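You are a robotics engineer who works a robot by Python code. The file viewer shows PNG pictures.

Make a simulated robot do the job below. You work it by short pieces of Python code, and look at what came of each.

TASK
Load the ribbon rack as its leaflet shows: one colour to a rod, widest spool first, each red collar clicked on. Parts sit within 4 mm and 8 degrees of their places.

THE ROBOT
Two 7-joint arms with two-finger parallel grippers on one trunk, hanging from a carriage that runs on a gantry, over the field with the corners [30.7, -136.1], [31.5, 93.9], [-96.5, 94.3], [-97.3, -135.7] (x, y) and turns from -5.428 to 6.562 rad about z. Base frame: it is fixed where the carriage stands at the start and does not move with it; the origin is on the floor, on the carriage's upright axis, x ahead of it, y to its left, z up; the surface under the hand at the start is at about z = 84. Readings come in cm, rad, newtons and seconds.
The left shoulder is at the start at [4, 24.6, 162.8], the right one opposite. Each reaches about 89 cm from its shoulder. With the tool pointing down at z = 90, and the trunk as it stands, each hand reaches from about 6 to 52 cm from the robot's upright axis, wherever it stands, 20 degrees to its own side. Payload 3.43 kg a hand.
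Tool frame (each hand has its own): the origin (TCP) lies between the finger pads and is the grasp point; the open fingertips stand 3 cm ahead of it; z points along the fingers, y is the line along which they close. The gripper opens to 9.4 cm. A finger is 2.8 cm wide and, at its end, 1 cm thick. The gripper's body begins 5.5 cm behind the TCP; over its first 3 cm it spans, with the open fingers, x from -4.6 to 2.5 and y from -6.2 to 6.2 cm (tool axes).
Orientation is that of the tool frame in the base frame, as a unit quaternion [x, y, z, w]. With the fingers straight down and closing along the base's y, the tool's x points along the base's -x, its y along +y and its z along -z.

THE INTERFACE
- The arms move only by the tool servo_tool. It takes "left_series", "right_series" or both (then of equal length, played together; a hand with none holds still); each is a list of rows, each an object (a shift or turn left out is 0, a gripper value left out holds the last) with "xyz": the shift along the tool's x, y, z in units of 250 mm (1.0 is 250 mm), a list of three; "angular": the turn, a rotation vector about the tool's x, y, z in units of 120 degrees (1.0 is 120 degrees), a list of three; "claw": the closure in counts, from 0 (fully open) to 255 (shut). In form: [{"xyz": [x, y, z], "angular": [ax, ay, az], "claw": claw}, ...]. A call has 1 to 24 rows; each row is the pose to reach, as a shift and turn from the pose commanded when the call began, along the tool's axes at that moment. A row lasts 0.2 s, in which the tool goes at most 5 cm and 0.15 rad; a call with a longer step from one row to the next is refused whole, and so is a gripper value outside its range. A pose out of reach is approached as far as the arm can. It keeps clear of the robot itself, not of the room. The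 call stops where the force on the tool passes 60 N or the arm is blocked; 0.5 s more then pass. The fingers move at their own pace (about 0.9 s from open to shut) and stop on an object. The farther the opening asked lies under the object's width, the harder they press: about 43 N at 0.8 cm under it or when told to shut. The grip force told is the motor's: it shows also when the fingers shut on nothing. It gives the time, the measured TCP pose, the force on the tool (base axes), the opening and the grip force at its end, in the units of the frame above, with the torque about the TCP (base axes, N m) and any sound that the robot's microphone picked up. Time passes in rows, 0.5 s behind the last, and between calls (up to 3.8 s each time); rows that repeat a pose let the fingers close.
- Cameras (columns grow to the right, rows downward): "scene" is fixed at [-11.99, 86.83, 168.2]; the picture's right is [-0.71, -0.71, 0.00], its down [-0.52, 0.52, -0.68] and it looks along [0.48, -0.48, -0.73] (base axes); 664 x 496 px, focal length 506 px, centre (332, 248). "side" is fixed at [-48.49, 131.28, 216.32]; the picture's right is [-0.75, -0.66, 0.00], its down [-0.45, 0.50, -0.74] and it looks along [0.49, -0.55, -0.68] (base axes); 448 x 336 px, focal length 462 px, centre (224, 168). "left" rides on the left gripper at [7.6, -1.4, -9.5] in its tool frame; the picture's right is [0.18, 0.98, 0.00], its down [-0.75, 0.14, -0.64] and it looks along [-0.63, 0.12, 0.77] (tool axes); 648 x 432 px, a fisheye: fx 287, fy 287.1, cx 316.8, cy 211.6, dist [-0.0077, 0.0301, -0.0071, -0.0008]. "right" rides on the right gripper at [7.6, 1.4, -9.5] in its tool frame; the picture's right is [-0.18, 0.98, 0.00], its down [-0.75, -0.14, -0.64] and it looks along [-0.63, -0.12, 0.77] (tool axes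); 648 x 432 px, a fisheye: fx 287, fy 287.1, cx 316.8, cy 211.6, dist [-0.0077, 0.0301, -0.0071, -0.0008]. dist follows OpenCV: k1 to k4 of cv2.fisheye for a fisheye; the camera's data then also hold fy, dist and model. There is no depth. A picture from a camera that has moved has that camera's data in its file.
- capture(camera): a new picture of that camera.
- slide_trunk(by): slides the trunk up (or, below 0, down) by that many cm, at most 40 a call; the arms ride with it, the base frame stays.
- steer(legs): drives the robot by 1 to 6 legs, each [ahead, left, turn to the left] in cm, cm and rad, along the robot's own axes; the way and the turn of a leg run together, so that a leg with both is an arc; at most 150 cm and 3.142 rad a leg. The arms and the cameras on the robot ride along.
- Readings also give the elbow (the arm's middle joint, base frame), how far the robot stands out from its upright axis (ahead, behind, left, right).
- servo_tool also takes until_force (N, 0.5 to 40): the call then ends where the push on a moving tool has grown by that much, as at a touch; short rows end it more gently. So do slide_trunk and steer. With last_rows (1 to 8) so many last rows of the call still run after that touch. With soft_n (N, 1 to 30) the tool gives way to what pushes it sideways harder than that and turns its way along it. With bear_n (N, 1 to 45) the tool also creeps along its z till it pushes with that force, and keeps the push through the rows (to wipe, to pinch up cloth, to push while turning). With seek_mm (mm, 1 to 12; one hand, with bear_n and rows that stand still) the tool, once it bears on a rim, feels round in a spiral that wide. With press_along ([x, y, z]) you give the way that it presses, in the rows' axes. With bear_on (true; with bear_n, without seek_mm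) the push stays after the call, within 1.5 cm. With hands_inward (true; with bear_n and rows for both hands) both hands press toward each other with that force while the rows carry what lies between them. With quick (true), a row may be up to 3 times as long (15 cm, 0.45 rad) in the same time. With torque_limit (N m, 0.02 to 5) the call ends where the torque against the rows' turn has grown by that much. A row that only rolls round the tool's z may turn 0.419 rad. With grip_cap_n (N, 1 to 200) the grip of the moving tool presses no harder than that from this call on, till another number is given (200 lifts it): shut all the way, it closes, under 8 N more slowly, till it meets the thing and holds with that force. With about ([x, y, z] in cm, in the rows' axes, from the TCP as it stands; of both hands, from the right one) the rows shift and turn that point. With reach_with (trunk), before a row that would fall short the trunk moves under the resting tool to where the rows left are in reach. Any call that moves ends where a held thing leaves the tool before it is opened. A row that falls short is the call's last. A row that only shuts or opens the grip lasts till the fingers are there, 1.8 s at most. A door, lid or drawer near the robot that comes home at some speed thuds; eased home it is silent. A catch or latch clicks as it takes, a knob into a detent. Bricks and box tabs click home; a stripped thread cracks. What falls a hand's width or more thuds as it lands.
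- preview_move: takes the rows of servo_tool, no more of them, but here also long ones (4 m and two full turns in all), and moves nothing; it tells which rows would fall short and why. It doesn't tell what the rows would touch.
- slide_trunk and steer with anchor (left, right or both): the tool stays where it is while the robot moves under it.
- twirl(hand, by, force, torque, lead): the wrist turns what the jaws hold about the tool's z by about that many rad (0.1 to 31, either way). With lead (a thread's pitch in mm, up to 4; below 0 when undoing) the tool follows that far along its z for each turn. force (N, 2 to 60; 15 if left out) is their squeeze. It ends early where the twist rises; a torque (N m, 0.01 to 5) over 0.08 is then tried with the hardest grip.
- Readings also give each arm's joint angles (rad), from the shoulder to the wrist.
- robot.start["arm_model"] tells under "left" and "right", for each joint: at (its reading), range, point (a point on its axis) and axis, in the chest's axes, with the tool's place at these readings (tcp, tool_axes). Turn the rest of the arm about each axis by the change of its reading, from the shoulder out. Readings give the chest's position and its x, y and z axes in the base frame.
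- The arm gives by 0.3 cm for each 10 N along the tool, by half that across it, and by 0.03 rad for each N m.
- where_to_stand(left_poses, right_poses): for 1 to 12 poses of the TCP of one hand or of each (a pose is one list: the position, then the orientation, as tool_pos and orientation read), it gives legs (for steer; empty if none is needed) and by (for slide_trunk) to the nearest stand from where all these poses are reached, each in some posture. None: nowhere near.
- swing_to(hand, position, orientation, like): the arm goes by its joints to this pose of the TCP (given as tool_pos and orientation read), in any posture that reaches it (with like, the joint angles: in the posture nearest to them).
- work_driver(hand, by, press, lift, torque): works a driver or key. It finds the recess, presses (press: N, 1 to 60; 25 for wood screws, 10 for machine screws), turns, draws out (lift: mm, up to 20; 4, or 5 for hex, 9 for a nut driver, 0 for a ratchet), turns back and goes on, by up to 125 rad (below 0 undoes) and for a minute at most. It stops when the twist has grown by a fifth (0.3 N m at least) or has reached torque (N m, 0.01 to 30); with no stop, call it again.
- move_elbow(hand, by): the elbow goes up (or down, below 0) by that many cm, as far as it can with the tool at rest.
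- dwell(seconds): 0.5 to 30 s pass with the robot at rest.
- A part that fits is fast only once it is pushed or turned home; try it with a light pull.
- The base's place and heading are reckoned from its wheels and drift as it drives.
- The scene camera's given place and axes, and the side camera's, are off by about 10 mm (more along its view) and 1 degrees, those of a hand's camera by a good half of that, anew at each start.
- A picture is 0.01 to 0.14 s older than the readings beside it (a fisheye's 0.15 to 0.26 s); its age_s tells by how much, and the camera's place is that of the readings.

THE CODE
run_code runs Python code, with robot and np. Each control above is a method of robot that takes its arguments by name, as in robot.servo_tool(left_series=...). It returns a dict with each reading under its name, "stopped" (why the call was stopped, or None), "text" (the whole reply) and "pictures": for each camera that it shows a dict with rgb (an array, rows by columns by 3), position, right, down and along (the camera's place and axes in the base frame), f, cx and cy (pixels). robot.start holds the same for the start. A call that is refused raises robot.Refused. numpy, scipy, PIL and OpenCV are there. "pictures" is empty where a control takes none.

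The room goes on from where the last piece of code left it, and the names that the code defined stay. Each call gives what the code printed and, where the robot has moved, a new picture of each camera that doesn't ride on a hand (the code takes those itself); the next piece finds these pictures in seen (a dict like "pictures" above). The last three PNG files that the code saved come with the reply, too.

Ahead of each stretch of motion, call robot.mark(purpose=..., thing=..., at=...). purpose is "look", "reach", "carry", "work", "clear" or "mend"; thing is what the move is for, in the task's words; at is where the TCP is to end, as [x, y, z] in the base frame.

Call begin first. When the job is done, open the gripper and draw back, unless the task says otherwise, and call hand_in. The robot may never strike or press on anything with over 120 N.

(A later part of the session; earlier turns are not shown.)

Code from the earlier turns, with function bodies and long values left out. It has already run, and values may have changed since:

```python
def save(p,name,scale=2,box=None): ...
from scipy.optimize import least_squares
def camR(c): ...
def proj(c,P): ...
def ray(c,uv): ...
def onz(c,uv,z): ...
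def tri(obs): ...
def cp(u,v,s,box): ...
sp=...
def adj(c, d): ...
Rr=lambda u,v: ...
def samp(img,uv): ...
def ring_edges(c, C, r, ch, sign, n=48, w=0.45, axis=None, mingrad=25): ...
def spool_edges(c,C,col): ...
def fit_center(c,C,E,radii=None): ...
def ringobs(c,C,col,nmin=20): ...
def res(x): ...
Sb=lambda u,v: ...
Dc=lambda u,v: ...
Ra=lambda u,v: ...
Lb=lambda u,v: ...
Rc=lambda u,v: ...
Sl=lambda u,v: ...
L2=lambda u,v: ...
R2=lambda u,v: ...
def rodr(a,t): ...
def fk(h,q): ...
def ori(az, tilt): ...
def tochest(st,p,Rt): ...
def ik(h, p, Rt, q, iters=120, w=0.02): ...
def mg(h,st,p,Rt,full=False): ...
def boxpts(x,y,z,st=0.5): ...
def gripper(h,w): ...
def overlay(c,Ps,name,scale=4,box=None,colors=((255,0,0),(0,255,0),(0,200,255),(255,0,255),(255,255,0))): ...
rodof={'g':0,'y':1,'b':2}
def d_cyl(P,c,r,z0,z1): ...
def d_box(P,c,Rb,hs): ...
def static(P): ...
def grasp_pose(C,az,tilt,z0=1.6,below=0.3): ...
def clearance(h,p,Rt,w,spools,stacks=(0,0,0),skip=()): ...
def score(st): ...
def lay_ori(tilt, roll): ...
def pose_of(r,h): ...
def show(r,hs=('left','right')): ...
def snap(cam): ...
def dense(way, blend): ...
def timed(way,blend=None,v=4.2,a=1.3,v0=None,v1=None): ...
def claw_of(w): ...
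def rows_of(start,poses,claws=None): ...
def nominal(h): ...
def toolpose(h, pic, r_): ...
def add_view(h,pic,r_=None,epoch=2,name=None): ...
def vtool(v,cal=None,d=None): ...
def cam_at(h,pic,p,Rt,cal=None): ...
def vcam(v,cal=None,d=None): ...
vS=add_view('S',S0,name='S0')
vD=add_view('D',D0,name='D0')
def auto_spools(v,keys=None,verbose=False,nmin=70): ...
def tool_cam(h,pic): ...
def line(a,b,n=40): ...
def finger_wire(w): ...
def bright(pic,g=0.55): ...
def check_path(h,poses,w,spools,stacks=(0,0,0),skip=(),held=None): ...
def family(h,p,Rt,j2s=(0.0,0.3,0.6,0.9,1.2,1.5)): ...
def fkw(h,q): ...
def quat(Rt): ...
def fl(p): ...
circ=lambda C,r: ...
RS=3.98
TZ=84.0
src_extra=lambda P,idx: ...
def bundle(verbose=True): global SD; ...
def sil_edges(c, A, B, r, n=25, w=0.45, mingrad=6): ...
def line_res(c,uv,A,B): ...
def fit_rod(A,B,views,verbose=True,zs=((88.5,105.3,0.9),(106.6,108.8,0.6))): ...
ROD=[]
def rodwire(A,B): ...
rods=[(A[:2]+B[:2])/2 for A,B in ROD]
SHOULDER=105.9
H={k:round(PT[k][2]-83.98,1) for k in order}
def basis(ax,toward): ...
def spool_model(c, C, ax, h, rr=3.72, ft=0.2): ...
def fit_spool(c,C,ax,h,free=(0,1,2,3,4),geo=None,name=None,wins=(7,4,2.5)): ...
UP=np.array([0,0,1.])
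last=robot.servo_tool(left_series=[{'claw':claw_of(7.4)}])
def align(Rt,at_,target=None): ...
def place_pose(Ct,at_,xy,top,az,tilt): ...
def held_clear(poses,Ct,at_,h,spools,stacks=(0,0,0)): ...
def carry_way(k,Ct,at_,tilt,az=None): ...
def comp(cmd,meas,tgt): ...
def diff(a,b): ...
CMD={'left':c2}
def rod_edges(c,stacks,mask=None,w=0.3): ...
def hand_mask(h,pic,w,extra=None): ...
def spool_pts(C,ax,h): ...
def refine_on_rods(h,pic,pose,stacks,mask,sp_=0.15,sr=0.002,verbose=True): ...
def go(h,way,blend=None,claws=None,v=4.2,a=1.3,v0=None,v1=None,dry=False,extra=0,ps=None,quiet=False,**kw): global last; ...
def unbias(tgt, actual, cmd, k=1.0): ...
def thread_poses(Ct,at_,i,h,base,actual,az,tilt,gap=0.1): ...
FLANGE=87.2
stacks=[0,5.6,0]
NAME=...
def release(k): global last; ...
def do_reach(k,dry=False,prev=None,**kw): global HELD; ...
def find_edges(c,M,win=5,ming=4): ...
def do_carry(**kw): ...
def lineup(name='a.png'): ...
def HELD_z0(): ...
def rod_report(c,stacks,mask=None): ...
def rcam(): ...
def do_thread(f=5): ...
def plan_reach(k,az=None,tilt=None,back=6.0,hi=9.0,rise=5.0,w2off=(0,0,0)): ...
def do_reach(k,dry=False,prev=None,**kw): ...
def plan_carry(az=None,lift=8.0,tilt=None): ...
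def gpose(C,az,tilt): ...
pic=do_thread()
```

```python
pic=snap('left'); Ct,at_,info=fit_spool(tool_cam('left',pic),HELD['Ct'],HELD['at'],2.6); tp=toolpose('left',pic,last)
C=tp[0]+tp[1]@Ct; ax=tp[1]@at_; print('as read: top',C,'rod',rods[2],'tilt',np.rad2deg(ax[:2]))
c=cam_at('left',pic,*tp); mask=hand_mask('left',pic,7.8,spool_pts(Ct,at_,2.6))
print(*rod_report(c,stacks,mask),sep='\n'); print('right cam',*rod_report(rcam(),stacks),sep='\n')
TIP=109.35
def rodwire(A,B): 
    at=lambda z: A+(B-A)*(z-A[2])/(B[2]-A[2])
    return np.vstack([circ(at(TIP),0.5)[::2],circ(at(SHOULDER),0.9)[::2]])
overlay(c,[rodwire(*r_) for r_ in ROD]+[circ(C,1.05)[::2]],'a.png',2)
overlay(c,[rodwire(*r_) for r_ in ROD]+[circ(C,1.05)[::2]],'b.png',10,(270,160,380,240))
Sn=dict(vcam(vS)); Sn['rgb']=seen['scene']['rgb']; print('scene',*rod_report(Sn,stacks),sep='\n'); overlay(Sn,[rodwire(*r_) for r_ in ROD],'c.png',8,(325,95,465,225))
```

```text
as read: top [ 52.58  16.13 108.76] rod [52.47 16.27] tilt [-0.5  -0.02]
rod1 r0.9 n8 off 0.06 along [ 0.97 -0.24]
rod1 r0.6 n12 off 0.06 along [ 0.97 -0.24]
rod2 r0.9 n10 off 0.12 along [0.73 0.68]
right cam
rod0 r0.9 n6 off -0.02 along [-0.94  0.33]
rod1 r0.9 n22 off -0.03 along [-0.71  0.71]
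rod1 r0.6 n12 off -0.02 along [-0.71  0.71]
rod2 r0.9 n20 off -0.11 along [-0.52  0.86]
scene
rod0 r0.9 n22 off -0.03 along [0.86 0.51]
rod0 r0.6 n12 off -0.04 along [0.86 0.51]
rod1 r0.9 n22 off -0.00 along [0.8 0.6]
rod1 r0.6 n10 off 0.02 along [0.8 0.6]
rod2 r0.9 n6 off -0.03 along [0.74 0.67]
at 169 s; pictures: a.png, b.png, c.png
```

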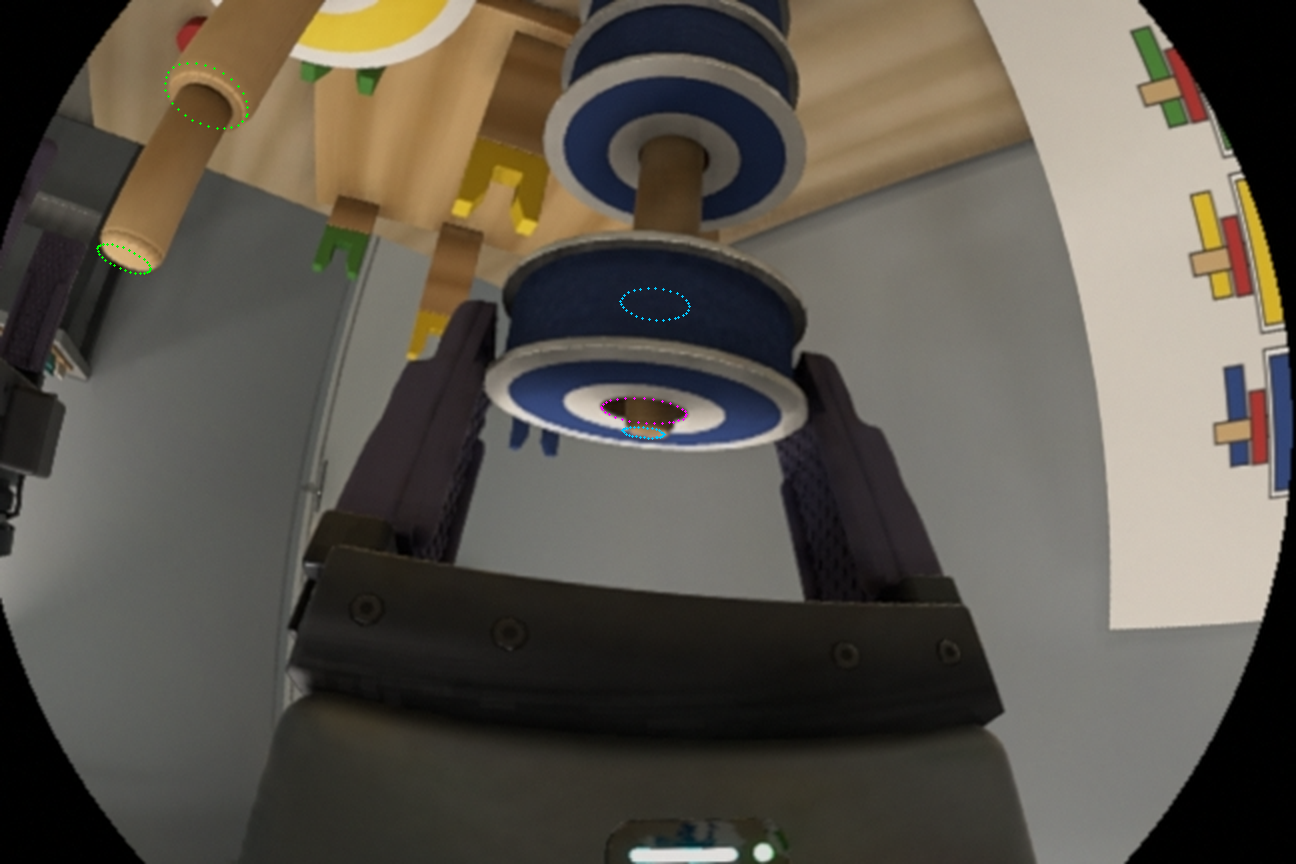

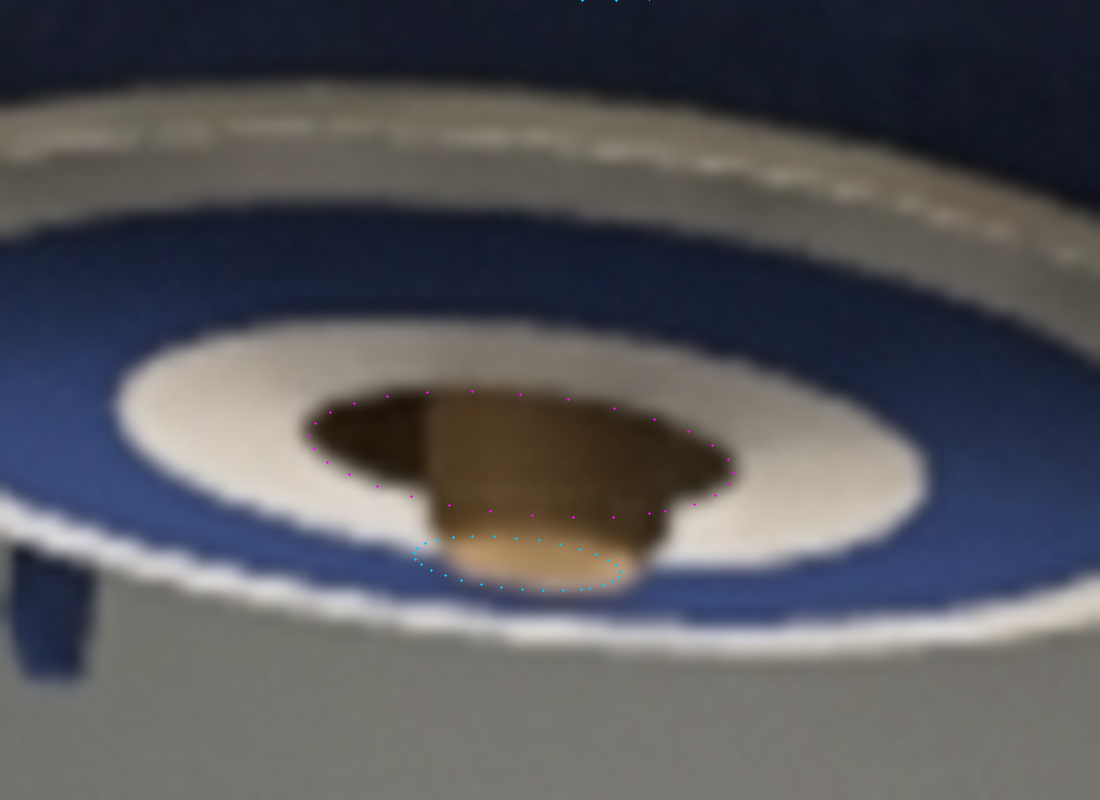

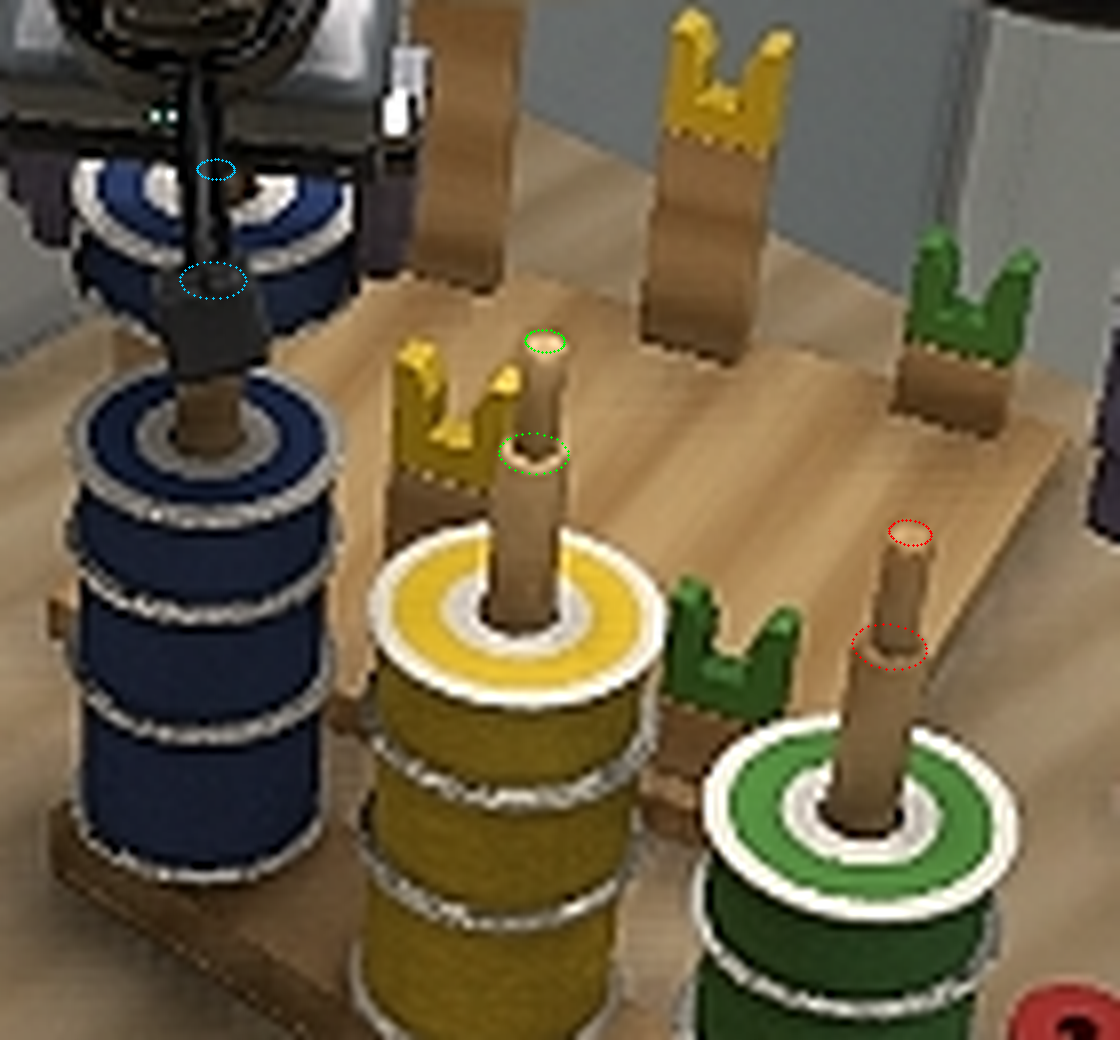

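```python
m=pose_of(last,'left'); B=HELD['B']; CMD['left']=(np.r_[B[0][:2],m[0][2]],B[1])
sh=np.array([0.06,0.17,0]); A=(CMD['left'][0]+sh+[0,0,0.05],B[1]); B2=(B[0]+sh,B[1])
robot.mark(purpose='mend',thing=NAME['a3'],at=fl(B2[0]))
go('left',None,ps=[A]+timed([A,B2],v=1.5,a=0.6),until_force=5); m=pose_of(last,'left'); print('left to go',m[0][2]-B2[0][2])
if last['stopped']: CMD['left']=(np.r_[B2[0][:2],m[0][2]],B[1])
pic=snap('left'); save(pic,'a.png',2)
```

```text
t 169.8 left [52.18, 16.96, 109.75] off [-0.01  0.04  5.31] [ 0.02 -0.18 -0.11] F [-0.2, 0.4, 0.9] w 7.88 g 26.3 q [ 1.18  0.2  -1.76  1.44 -0.6  -0.44  1.58] z 153.78 stopped in row 3 (left hand): the force on the tool changed by as much as was asked; the commanded pose now lies on the row's line, as far along as the tool got ["stopped in row 3 (left hand): the force on the tool changed by as much as was asked; the commanded pose now lies on the row's line, as far along as the tool got"]
left to go 5.306287065272528
at 170 s; pictures: scene, side, a.png
```

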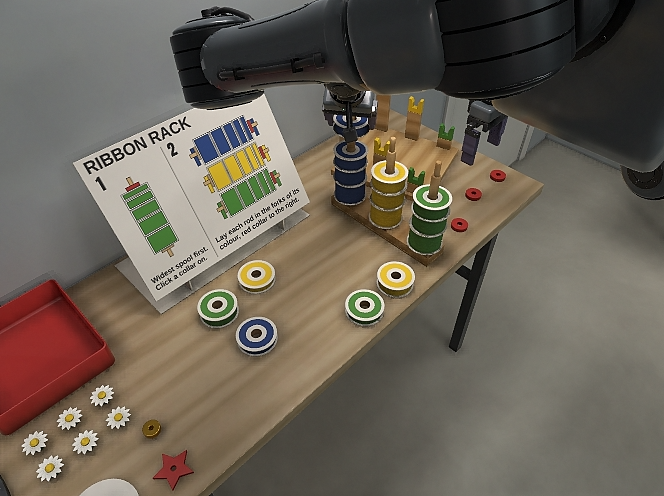

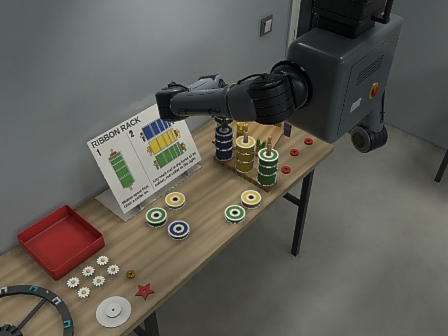

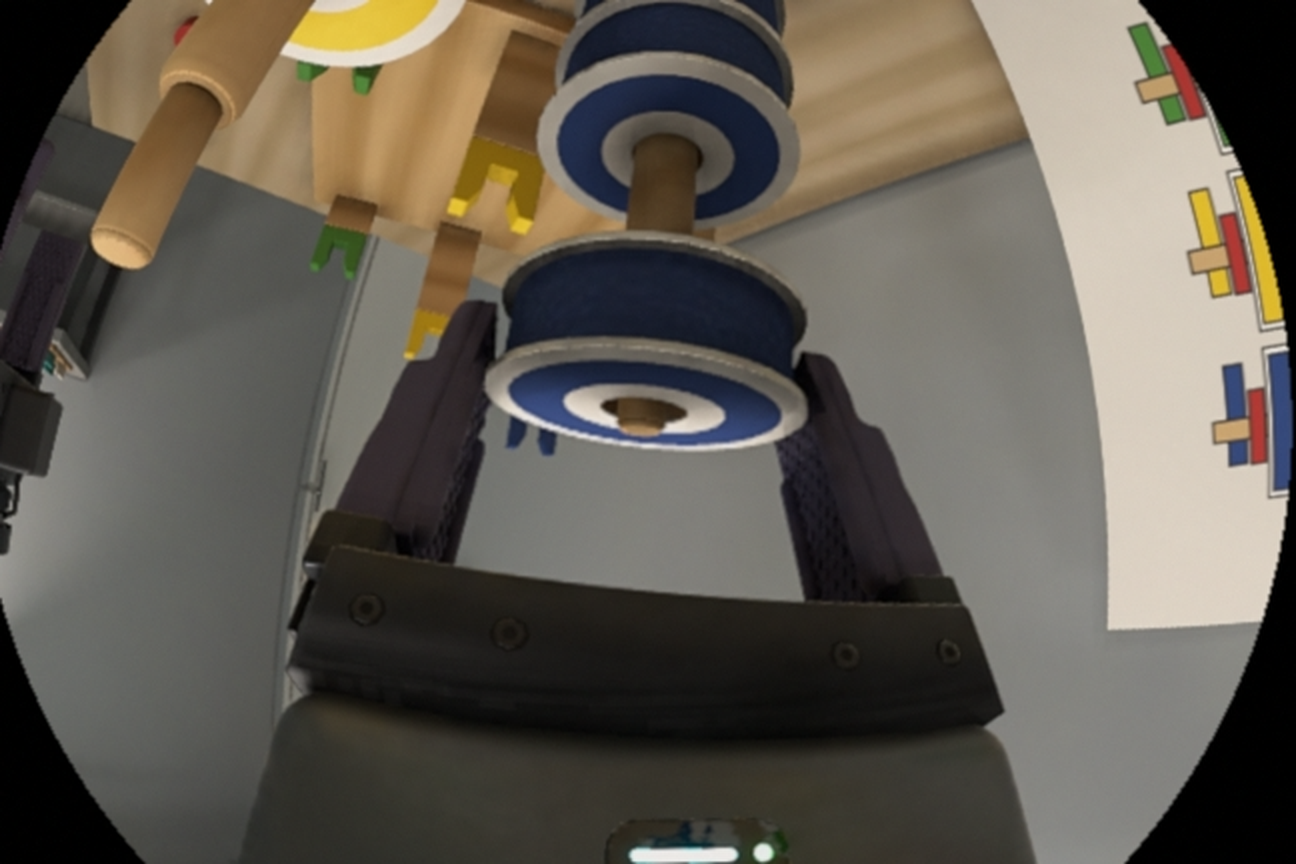

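```python
Ct,at_,info=fit_spool(tool_cam('left',pic),HELD['Ct'],HELD['at'],2.6,name='c.png'); tp=toolpose('left',pic,last); c=cam_at('left',pic,*tp)
C=tp[0]+tp[1]@Ct; ax=tp[1]@at_; print('held top',C,'tilt',np.rad2deg(ax[:2]),info)
def fit_rings(c,C,ax,free_tilt=False):
    # pose of a spool's top face from its two printed rings alone
    e1,e2=basis(ax,c['position']-C); p=np.zeros(3)
    for win in (3.5,3.5,2.5):
        M=spool_model(c,C+p,ax,2.0)[:2]; E=find_edges(c,M,win,ming=8)
        f=lambda u: np.concatenate([((proj(c,m[1])-e)*n).sum(1)[ok] for m,(ok,e,n) in zip(spool_model(c,C+u,ax,2.0)[:2],E)])
        s=least_squares(f,p,loss='cauchy',f_scale=0.3); p=s.x
    return C+p,len(s.fun),np.median(np.abs(s.fun))
print('held rings',fit_rings(c,C,ax))
Cb,n_,e_=fit_rings(c,np.r_[rods[2],100.6],UP); print('below',Cb,n_,e_)
print('yellow',fit_rings(c,np.r_[rods[1],100.6],UP))
print(*rod_report(c,stacks,hand_mask('left',pic,7.8,spool_pts(Ct,at_,2.6))),sep='\n')
overlay(c,[circ(Cb,1.05)[::2],circ(Cb,0.93)[::2],circ(Cb,2.03),circ(Cb,3.33)],'a.png',10,(270,20,400,125))
overlay(c,[rodwire(*r_) for r_ in ROD]+[circ(C,1.05)[::2]],'b.png',10,(270,160,380,240))
print('right cam',*rod_report(rcam(),stacks),sep='\n')
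```

```text
held top [ 52.76  16.28 108.78] tilt [-0.36  0.02] {'n': 147, 'med': 0.2, 'geo': array([3.63, 0.21])}
held rings (array([ 52.76,  16.28, 108.78]), 80, np.float64(0.18695728919703375))
below [ 52.56  16.48 100.85] 68 0.14244879380605907
yellow (array([ 41.15,  16.9 , 101.27]), 14, np.float64(0.10282613495572408))
rod1 r0.9 n8 off 0.01 along [ 0.97 -0.25]
rod1 r0.6 n12 off 0.01 along [ 0.97 -0.25]
rod2 r0.9 n10 off 0.15 along [0.75 0.66]
right cam
rod0 r0.9 n6 off 0.01 along [-0.94  0.33]
rod1 r0.9 n22 off 0.00 along [-0.71  0.71]
rod1 r0.6 n12 off 0.01 along [-0.71  0.71]
rod2 r0.9 n20 off -0.12 along [-0.52  0.86]
at 170 s; pictures: c.png, a.png, b.png
```

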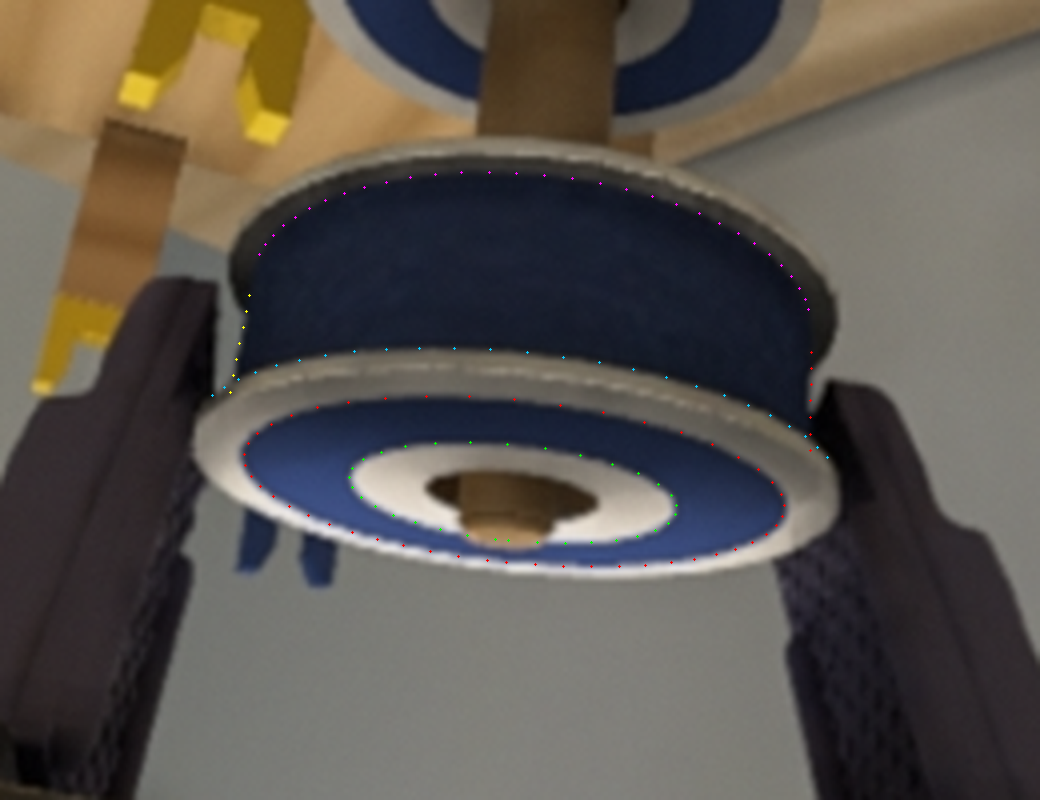

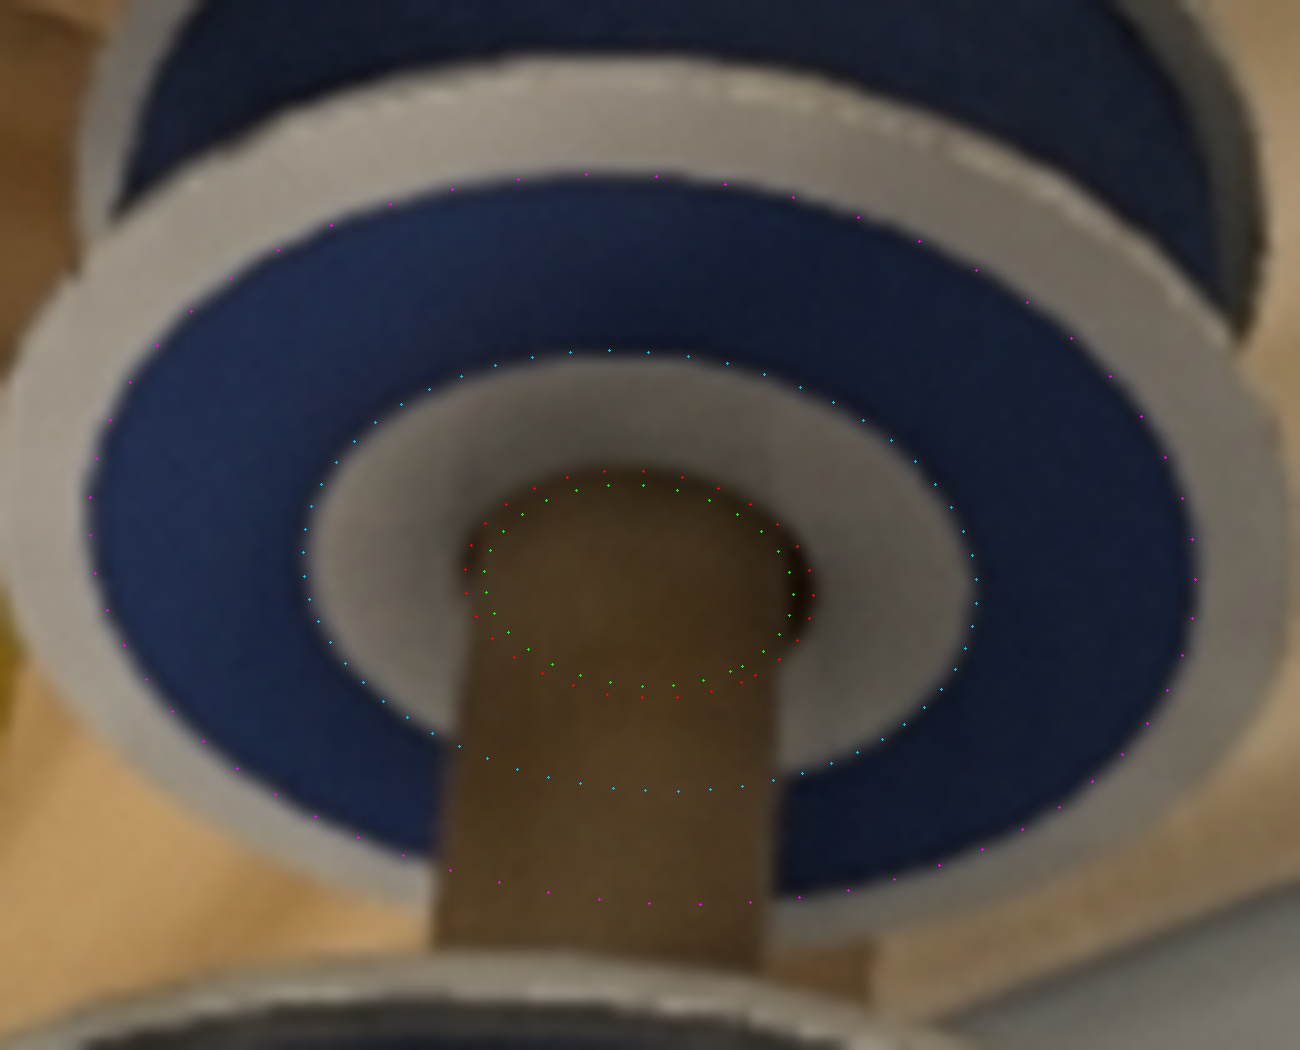

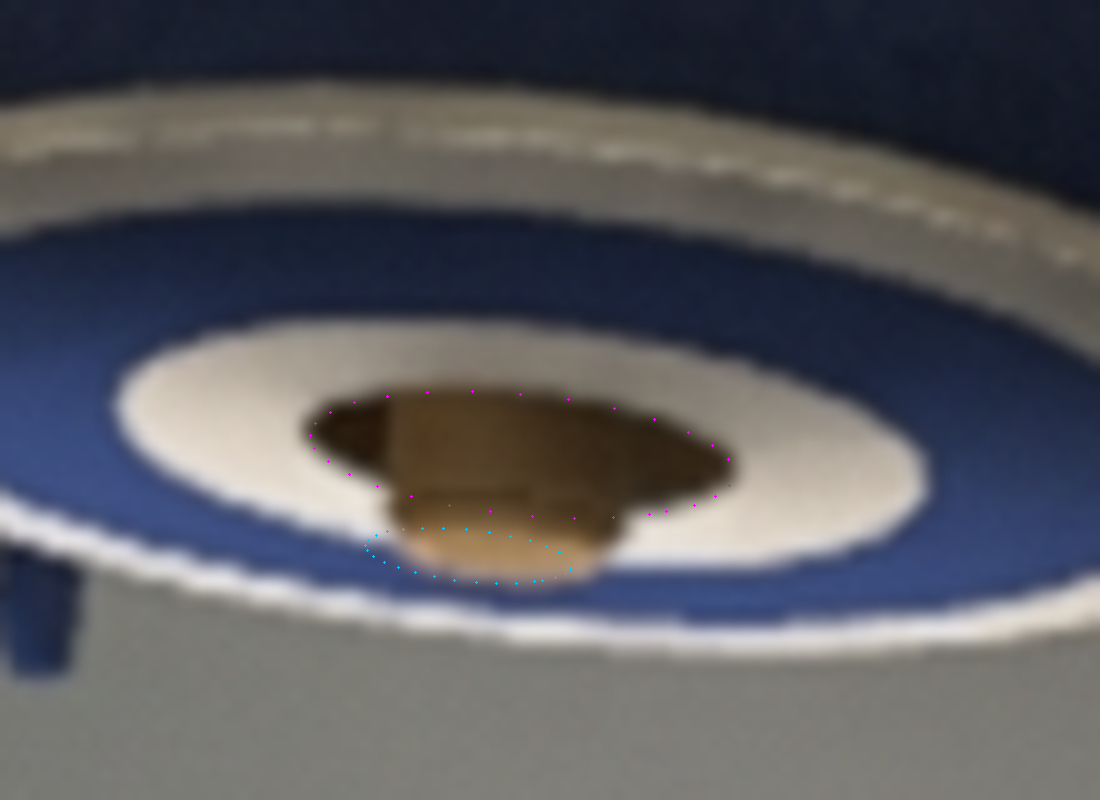

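```python
sh=np.array([-0.19,0.22,0]); A=(CMD['left'][0]+sh+[0,0,0.05],B[1]); B3=(B2[0]+sh+[0,0,0.1],B[1])
go('left',None,ps=[A]+timed([A,B3],v=1.5,a=0.6),until_force=5); m=pose_of(last,'left'); print('left to go',m[0][2]-B3[0][2])
if last['stopped']: CMD['left']=(np.r_[B3[0][:2],m[0][2]],B[1])
pic=snap('left'); save(pic,'a.png',2)
```

```text
t 172.6 left [51.82, 17.16, 104.3] off [-0.18  0.02 -0.24] [ 0.1  -0.18  0.07] F [0.0, 0.2, -0.2] w 7.88 g 26.1 q [ 1.1   0.17 -1.8   1.33 -0.48 -0.42  1.48] z 153.78  
left to go -0.24371293472746913
at 173 s; pictures: scene, side, a.png
```

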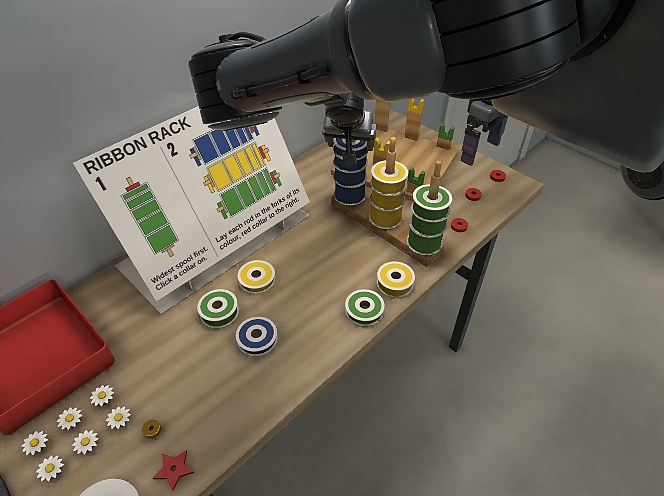

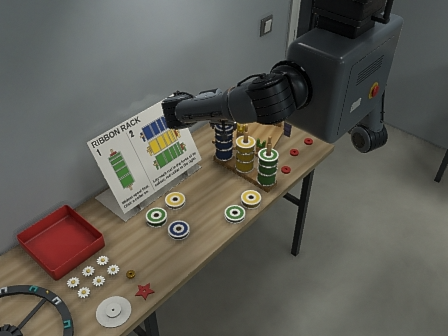

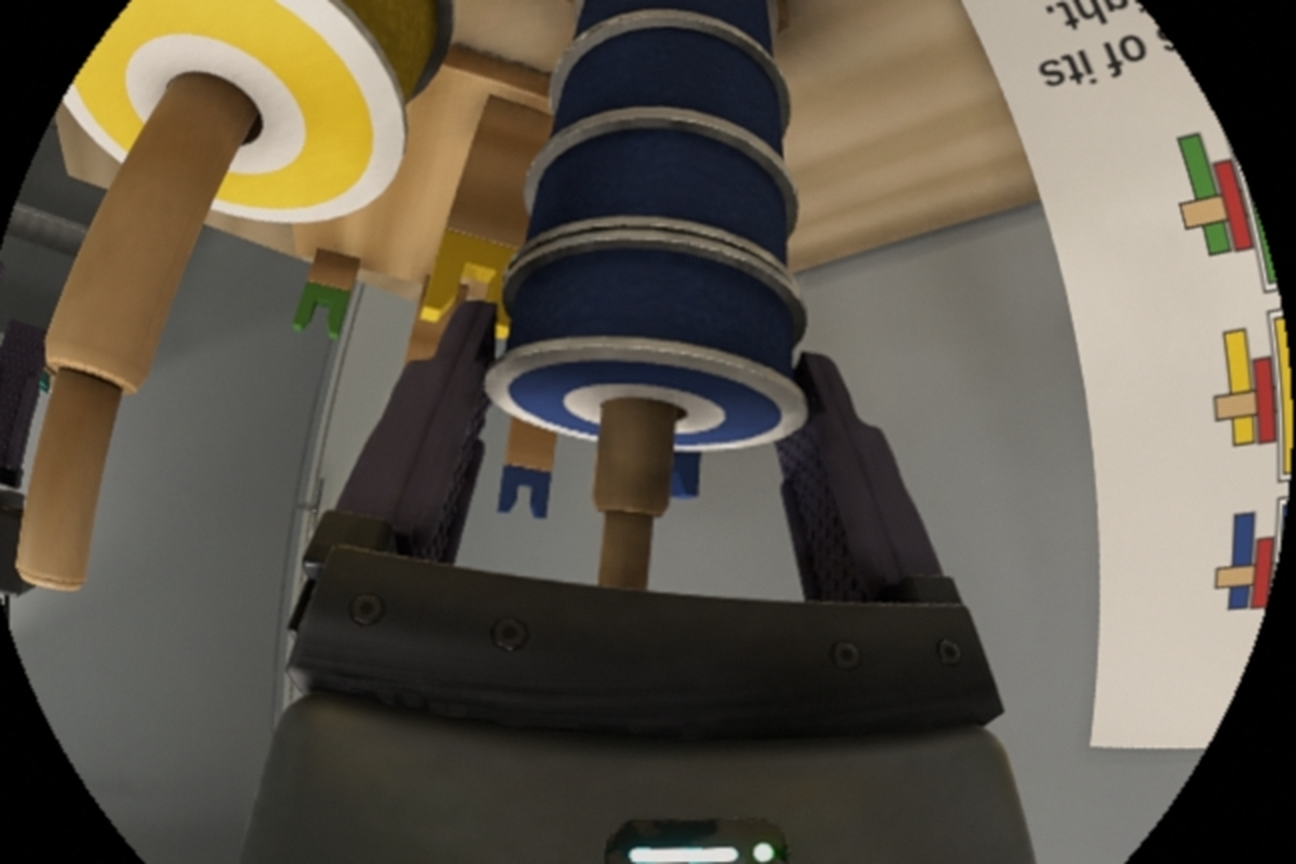

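```python
stacks[2]+=2.6; CMD['left']=(CMD['left'][0]+[-0.08,0.03,-0.2],CMD['left'][1])
def lineup(name='a.png'):
    k=HELD['k']; i=rodof[sp[k][0]]
    pic=snap('left'); Ct,at_,info=fit_spool(tool_cam('left',pic),HELD['Ct'],HELD['at'],H[k])
    print('  slip',np.round(Ct-HELD['Ct'],2),np.round(np.rad2deg(at_-HELD['at']),2),info['n'],info['med']); HELD.update(Ct=Ct,at=at_,fit=info['med'])
    tp=toolpose('left',pic,last); mask=hand_mask('left',pic,7.8,spool_pts(Ct,at_,H[k])); c=cam_at('left',pic,*tp)
    vd=np.r_[rods[i]-c['position'][:2],0]; vd/=np.linalg.norm(vd); nn=np.cross(UP,vd)
    Cb,n_,e_=fit_rings(c,np.r_[rods[i],FLANGE+stacks[i]+0.1],UP); db=Cb-np.r_[rods[i],FLANGE+stacks[i]]
    z0=FLANGE+stacks[i]+(0.3 if stacks[i]>15 else 0.6); lat=[]
    for za,zb,r in ((z0,SHOULDER-0.3,0.93),(SHOULDER+0.6,TIP-0.5,0.59)):
        E=sil_edges(c,np.r_[rods[i],za],np.r_[rods[i],zb],r,n=14,w=0.38); bad={e[0] for e in E if mask[int(round(e[2][1])),int(round(e[2][0]))]}; E=[e for e in E if e[0] not in bad]
        for a,b in zip(E[::2],E[1::2]):
            e=line_res(c,np.array([a[2],b[2]]),np.r_[rods[i],87],np.r_[rods[i],109])
            if abs(abs(e[0]-e[1])/2-r)<0.06: lat.append(e.mean())
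    la_=np.median(lat) if len(lat)>=3 else db@nn; de=0.75*(db@vd) if n_>45 and e_<0.3 else 0
    print('  rod sideways %.2f (n%d)'%(la_,len(lat)),'below: side %.2f depth %.2f z %.2f n%d e%.2f'%(db@nn,db@vd,db[2],n_,e_))
    tp2=(tp[0]-la_*nn-de*vd,tp[1]); C=tp2[0]+tp2[1]@Ct; ax=tp2[1]@at_; bt=C-ax*H[k]
    print('  bottom-rod',np.round(bt[:2]-rods[i],2),'gap',round(bt[2]-TIP,2),'tilt',np.round(np.rad2deg(ax[:2]),2),'vs cmd',*diff(tp2,CMD['left']))
    HELD.update(actual=tp2,corr=np.linalg.norm(tp2[0]-tp[0]),pic=pic)
    overlay(cam_at('left',pic,*tp2),[rodwire(*r_) for r_ in ROD]+[circ(C,RS),circ(np.r_[rods[i],FLANGE+stacks[i]],3.33)],name,2)
pic=do_reach('c4',prev='a3'); save(pic,'c.png',1); print(last['left_elbow'])
do_carry(az=-50); print(last['left_elbow'])
```

```text
c4 rows 19 ok True clear [(1.8, 'rod2', 0), (2.0, 'c3', 35)] [(2.3, 'rod1', 0)] own 0.72
t 178.8 left [47.93, 59.82, 87.65] off [-0.08  0.1   0.05] [0.19 0.05 0.03] F [0.5, -0.1, -0.8] w 7.83 g 25.3 q [ 0.78  0.79 -1.95  1.16  0.1  -0.01  1.29] z 154.07  
  in tool [0.13 0.05 0.03] tilt [-0.13  0.15] 148 0.184
[23.66, 74.54, 134.7]
carry rows 18 True every row is in reach [(1.9, 'rod0', 30), (2.1, 'rod0', 31)] [(1.9, 'rod0', 28), (2.7, 'b4', 0)]
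t 182.8 left [29.05, 16.99, 114.29] off [0.12 0.05 0.21] [ 0.04  0.02 -0.05] F [0.2, -0.5, 0.0] w 7.83 g 25.4 q [ 1.02  0.18 -1.73  2.07 -1.04 -1.08  2.2 ] z 153.76  
  slip [ 0.02  0.01 -0.01] [-0.06 -0.    0.04] 145 0.193
  rod sideways -0.09 (n15) below: side -0.04 depth -0.20 z 0.27 n58 e0.28
  bottom-rod [ 0.3  -0.04] gap 1.23 tilt [ 0.04 -0.05] vs cmd [ 0.31 -0.07  0.23] [-0.01 -0.01 -0.03]
[34.89, 55.46, 135.39]
at 183 s; pictures: scene, side, c.png, a.png
```

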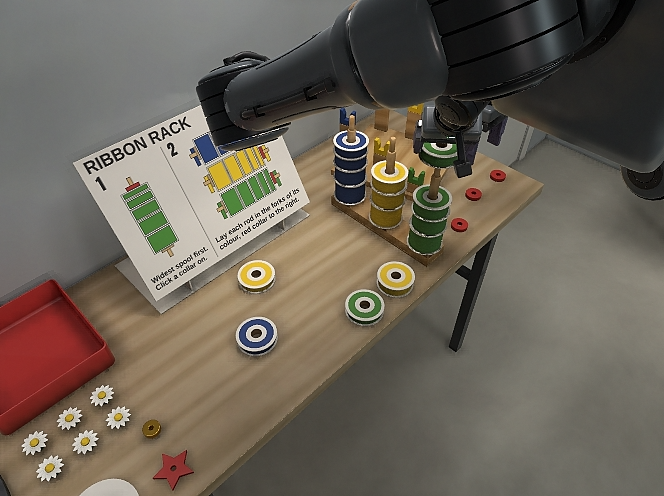

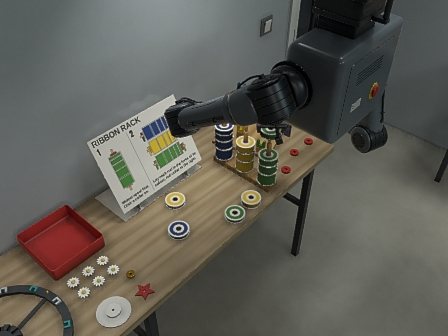

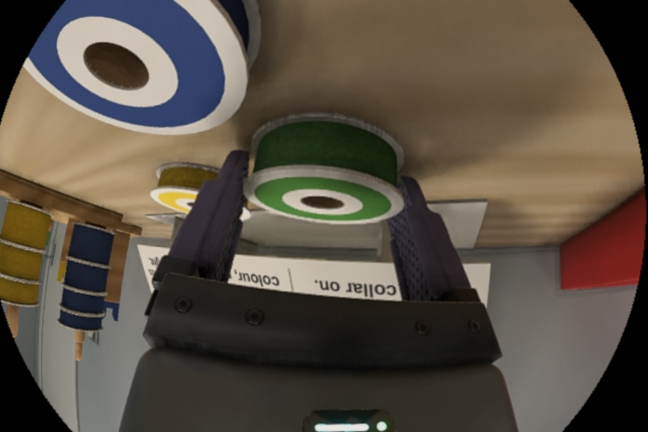

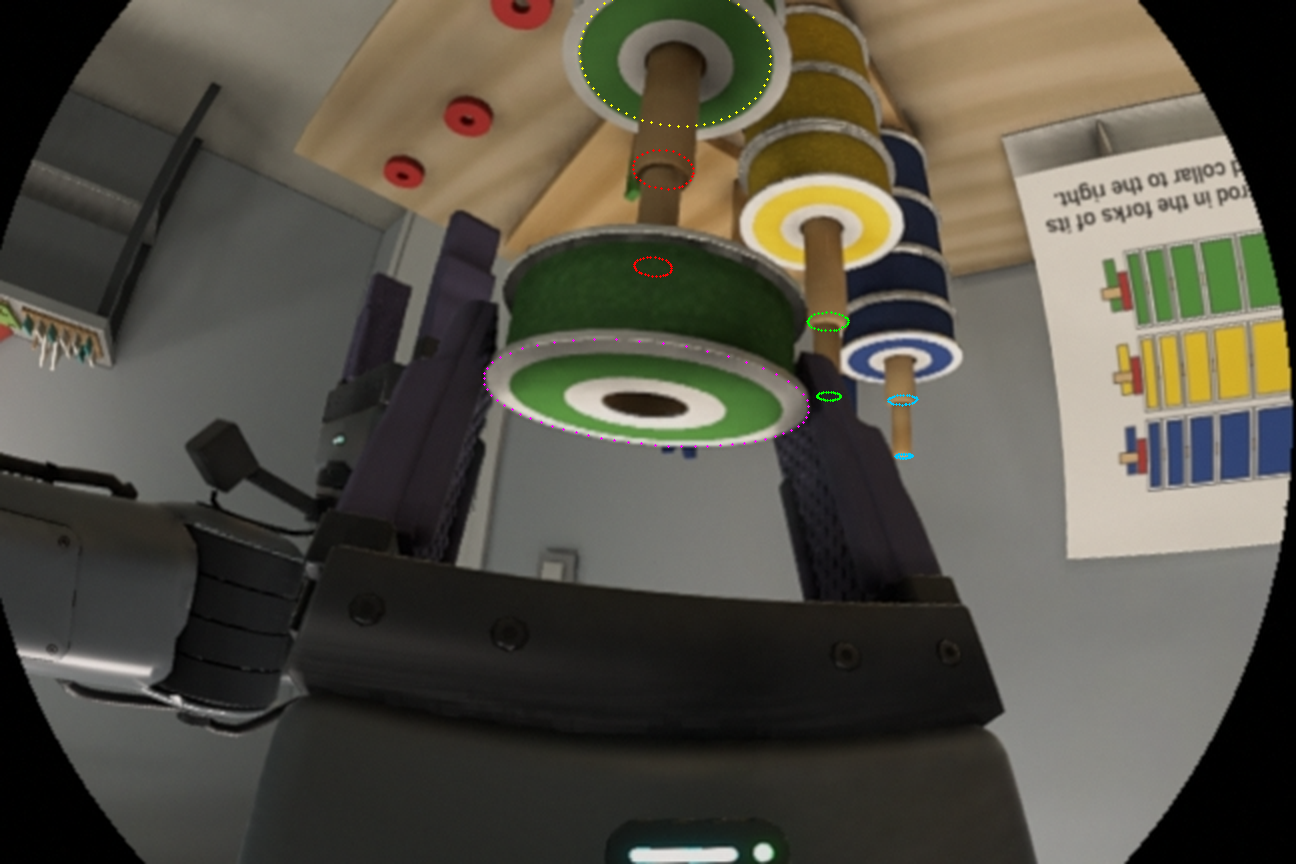

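```python
pic=HELD['pic']; tp=toolpose('left',pic,last); mask=hand_mask('left',pic,7.8,spool_pts(HELD['Ct'],HELD['at'],2.6))
tp3,sd=refine_on_rods('left',pic,tp,stacks,mask,sp_=0.12); print(HELD['actual'][0]-tp[0])
c=cam_at('left',pic,*tp)
for i in range(3): print(i,fit_rings(c,np.r_[rods[i],FLANGE+stacks[i]+0.1],UP),rods[i],FLANGE+stacks[i])
Sn=dict(vcam(vS)); Sn['rgb']=seen['scene']['rgb']; print('scene',*rod_report(Sn,stacks),sep='\n')
Dn=dict(vcam(vD)); Dn['rgb']=seen['side']['rgb']
for i,col in enumerate('gyb'):
    o=ringobs(Sn,np.r_[rods[i],FLANGE+stacks[i]],col,10); print(i,None if o is None else (o['Q'],o['n'],o['e'],o['rm']))
```

```text
rods say [ 0.09  0.04 -0.  ] [ 0.   -0.    0.15] sd [0.05 0.05] [(0, 22, 0.0), (0, 6, 0.0), (1, 12, 0.0), (2, 10, 0.0), (2, 8, -0.01)]
[ 0.17 -0.04  0.  ]
0 (array([ 29.29,  16.5 , 100.87]), 58, np.float64(0.28012694370763414)) [29.46 16.38] 100.60000000000001
1 (array([ 40.91,  16.21, 100.81]), 69, np.float64(0.10829529968721881)) [40.96 16.32] 100.60000000000001
2 (array([ 52.5 ,  16.23, 103.26]), 70, np.float64(0.12002559857817173)) [52.47 16.27] 103.2
scene
rod0 r0.9 n22 off -0.04 along [0.86 0.51]
rod0 r0.6 n6 off -0.04 along [0.86 0.51]
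rod1 r0.9 n22 off 0.00 along [0.8 0.6]
rod1 r0.6 n12 off -0.03 along [0.8 0.6]
rod2 r0.9 n10 off 0.03 along [0.74 0.67]
rod2 r0.6 n12 off -0.01 along [0.74 0.67]
0 (array([ 29.43,  16.41, 100.6 ]), 83, np.float64(0.019219026972295383), np.float64(2.7000668406119113))
1 (array([ 41.13,  16.17, 100.6 ]), 85, np.float64(0.014404448848350349), np.float64(2.689118532501126))
2 (array([ 52.59,  16.26, 103.2 ]), 87, np.float64(0.022133269716401394), np.float64(2.696099116038794))
at 183 s; pictures: none, as the robot has not moved
```

```python
HELD['actual']=(tp[0]+[0.12,0.01,0],tp[1])
pic=do_thread(); save(pic,'b.png',1)
for az,hi in ((-60,16),(-70,16)): ps=do_reach('a1',dry=True,az=az,hi=hi)
print(np.array([p for p,_ in ps]))
```

```text
t 187.2 left [28.76, 16.96, 104.55] off [0.07 0.02 0.32] [ 0.03 -0.07 -0.12] F [0.2, 0.3, 0.4] w 7.83 g 25.6 q [ 1.07  0.13 -2.12  1.88 -0.36 -1.    1.85] z 153.81  
  left to go 0.32 (1.1, 'rod0', 3)
  slip [-0. -0.  0.] [ 0.02 -0.02 -0.01] 136 0.192
a1 rows 13 ok True clear [(1.6, 'rod0', 0), (2.0, 'rod0', 1)] [(2.8, 'stack0', 0)] own 0.72
a1 rows 13 ok True clear [(1.6, 'rod0', 0), (2.0, 'rod0', 1)] [(3.1, 'stack0', 0)] own 0.72
[[ 28.25  17.45 104.79]
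 [ 27.24  18.65 106.09]
 [ 25.71  20.64 108.04]
 [ 25.74  23.81 107.44]
 [ 26.75  26.33 105.47]
 [ 27.56  28.34 102.37]
 [ 27.7   28.71  98.48]
 [ 27.7   28.71  94.72]
 [ 27.7   28.71  91.73]
 [ 27.7   28.71  89.55]
 [ 27.7   28.71  88.17]
 [ 27.7   28.71  87.6 ]
 [ 27.7   28.71  87.6 ]]
at 187 s; pictures: scene, side, b.png
```

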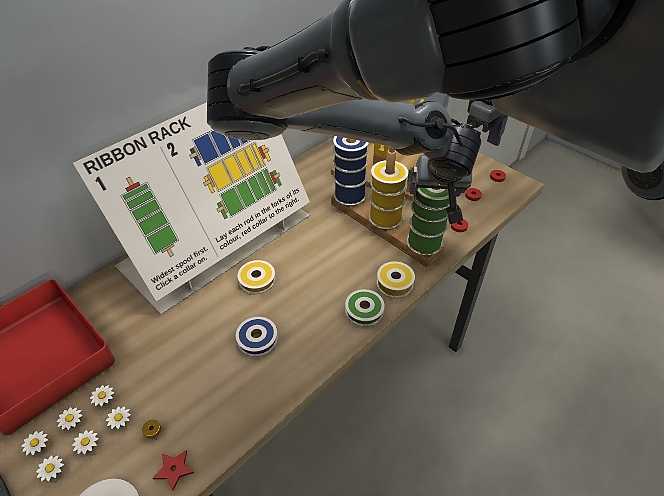

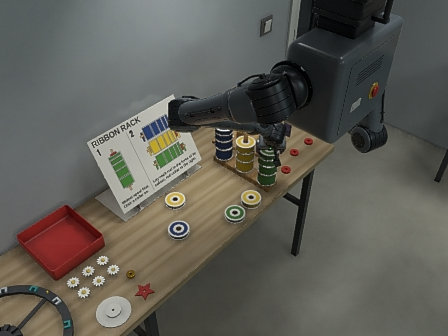

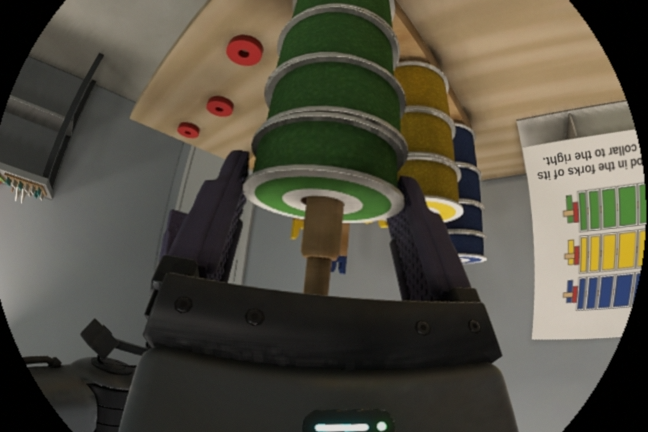

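```python
CMD['left']=(CMD['left'][0]+[0.04,0.02,0.18],CMD['left'][1])
pic=do_reach('a1',prev='c4',az=-60,hi=16); save(pic,'c.png',1); print(last['left_elbow'])
do_carry(az=-55); print(last['left_elbow'])
def cross():
    pic=HELD['pic']; tp=toolpose('left',pic,last); mask=hand_mask('left',pic,7.8,spool_pts(HELD['Ct'],HELD['at'],H[HELD['k']]))
    tp3,sd=refine_on_rods('left',pic,tp,stacks,mask,sp_=0.12); print('  rings say',HELD['actual'][0]-tp[0]); return tp,tp3
tp,tp3=cross()
```

```text
a1 rows 13 ok True clear [(1.7, 'rod0', 0), (2.1, 'rod0', 1)] [(3.0, 'stack0', 0)] own 0.72
t 191.9 left [27.64, 28.68, 87.6] off [ 0.07  0.03 -0.  ] [-0.34 -0.08 -0.27] F [0.2, 0.1, -0.6] w 7.88 g 25.6 q [ 0.68  0.43 -2.14  1.51  0.21 -0.51  1.  ] z 153.86  
  in tool [ 0.01  0.05 -0.11] tilt [ 0.26 -0.18] 150 0.189
[24.55, 64.19, 128.0]
carry rows 13 True every row is in reach [(2.3, 'stack0', 11), (2.4, 'stack0', 10)] [(1.9, 'rod1', 18), (2.0, 'a2', 0)]
t 195.0 left [40.45, 16.89, 113.96] off [-0.01 -0.05  0.07] [-0.02  0.17 -0.12] F [0.0, -0.3, -1.0] w 7.88 g 25.4 q [ 1.07  0.29 -1.64  1.86 -0.8  -0.76  1.74] z 153.79  
  slip [ 0.01  0.   -0.  ] [-0.06  0.03  0.04] 146 0.194
  rod sideways 0.12 (n16) below: side 0.15 depth -0.09 z 0.40 n61 e0.22
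  bottom-rod [-0.02 -0.17] gap 1.07 tilt [ 0.3  -0.06] vs cmd [-0.   -0.18  0.08] [ 0.02  0.24 -0.06]
[35.11, 59.1, 137.78]
  rods say [-0.03 -0.14 -0.  ] [-0.02  0.01  0.05] sd [0.02 0.02] [(0, 4, 0.0), (1, 18, 0.0), (1, 6, -0.0), (2, 10, -0.01), (2, 6, 0.0)]
  rings say [-0.04 -0.13  0.  ]
at 195 s; pictures: scene, side, c.png, a.png
```

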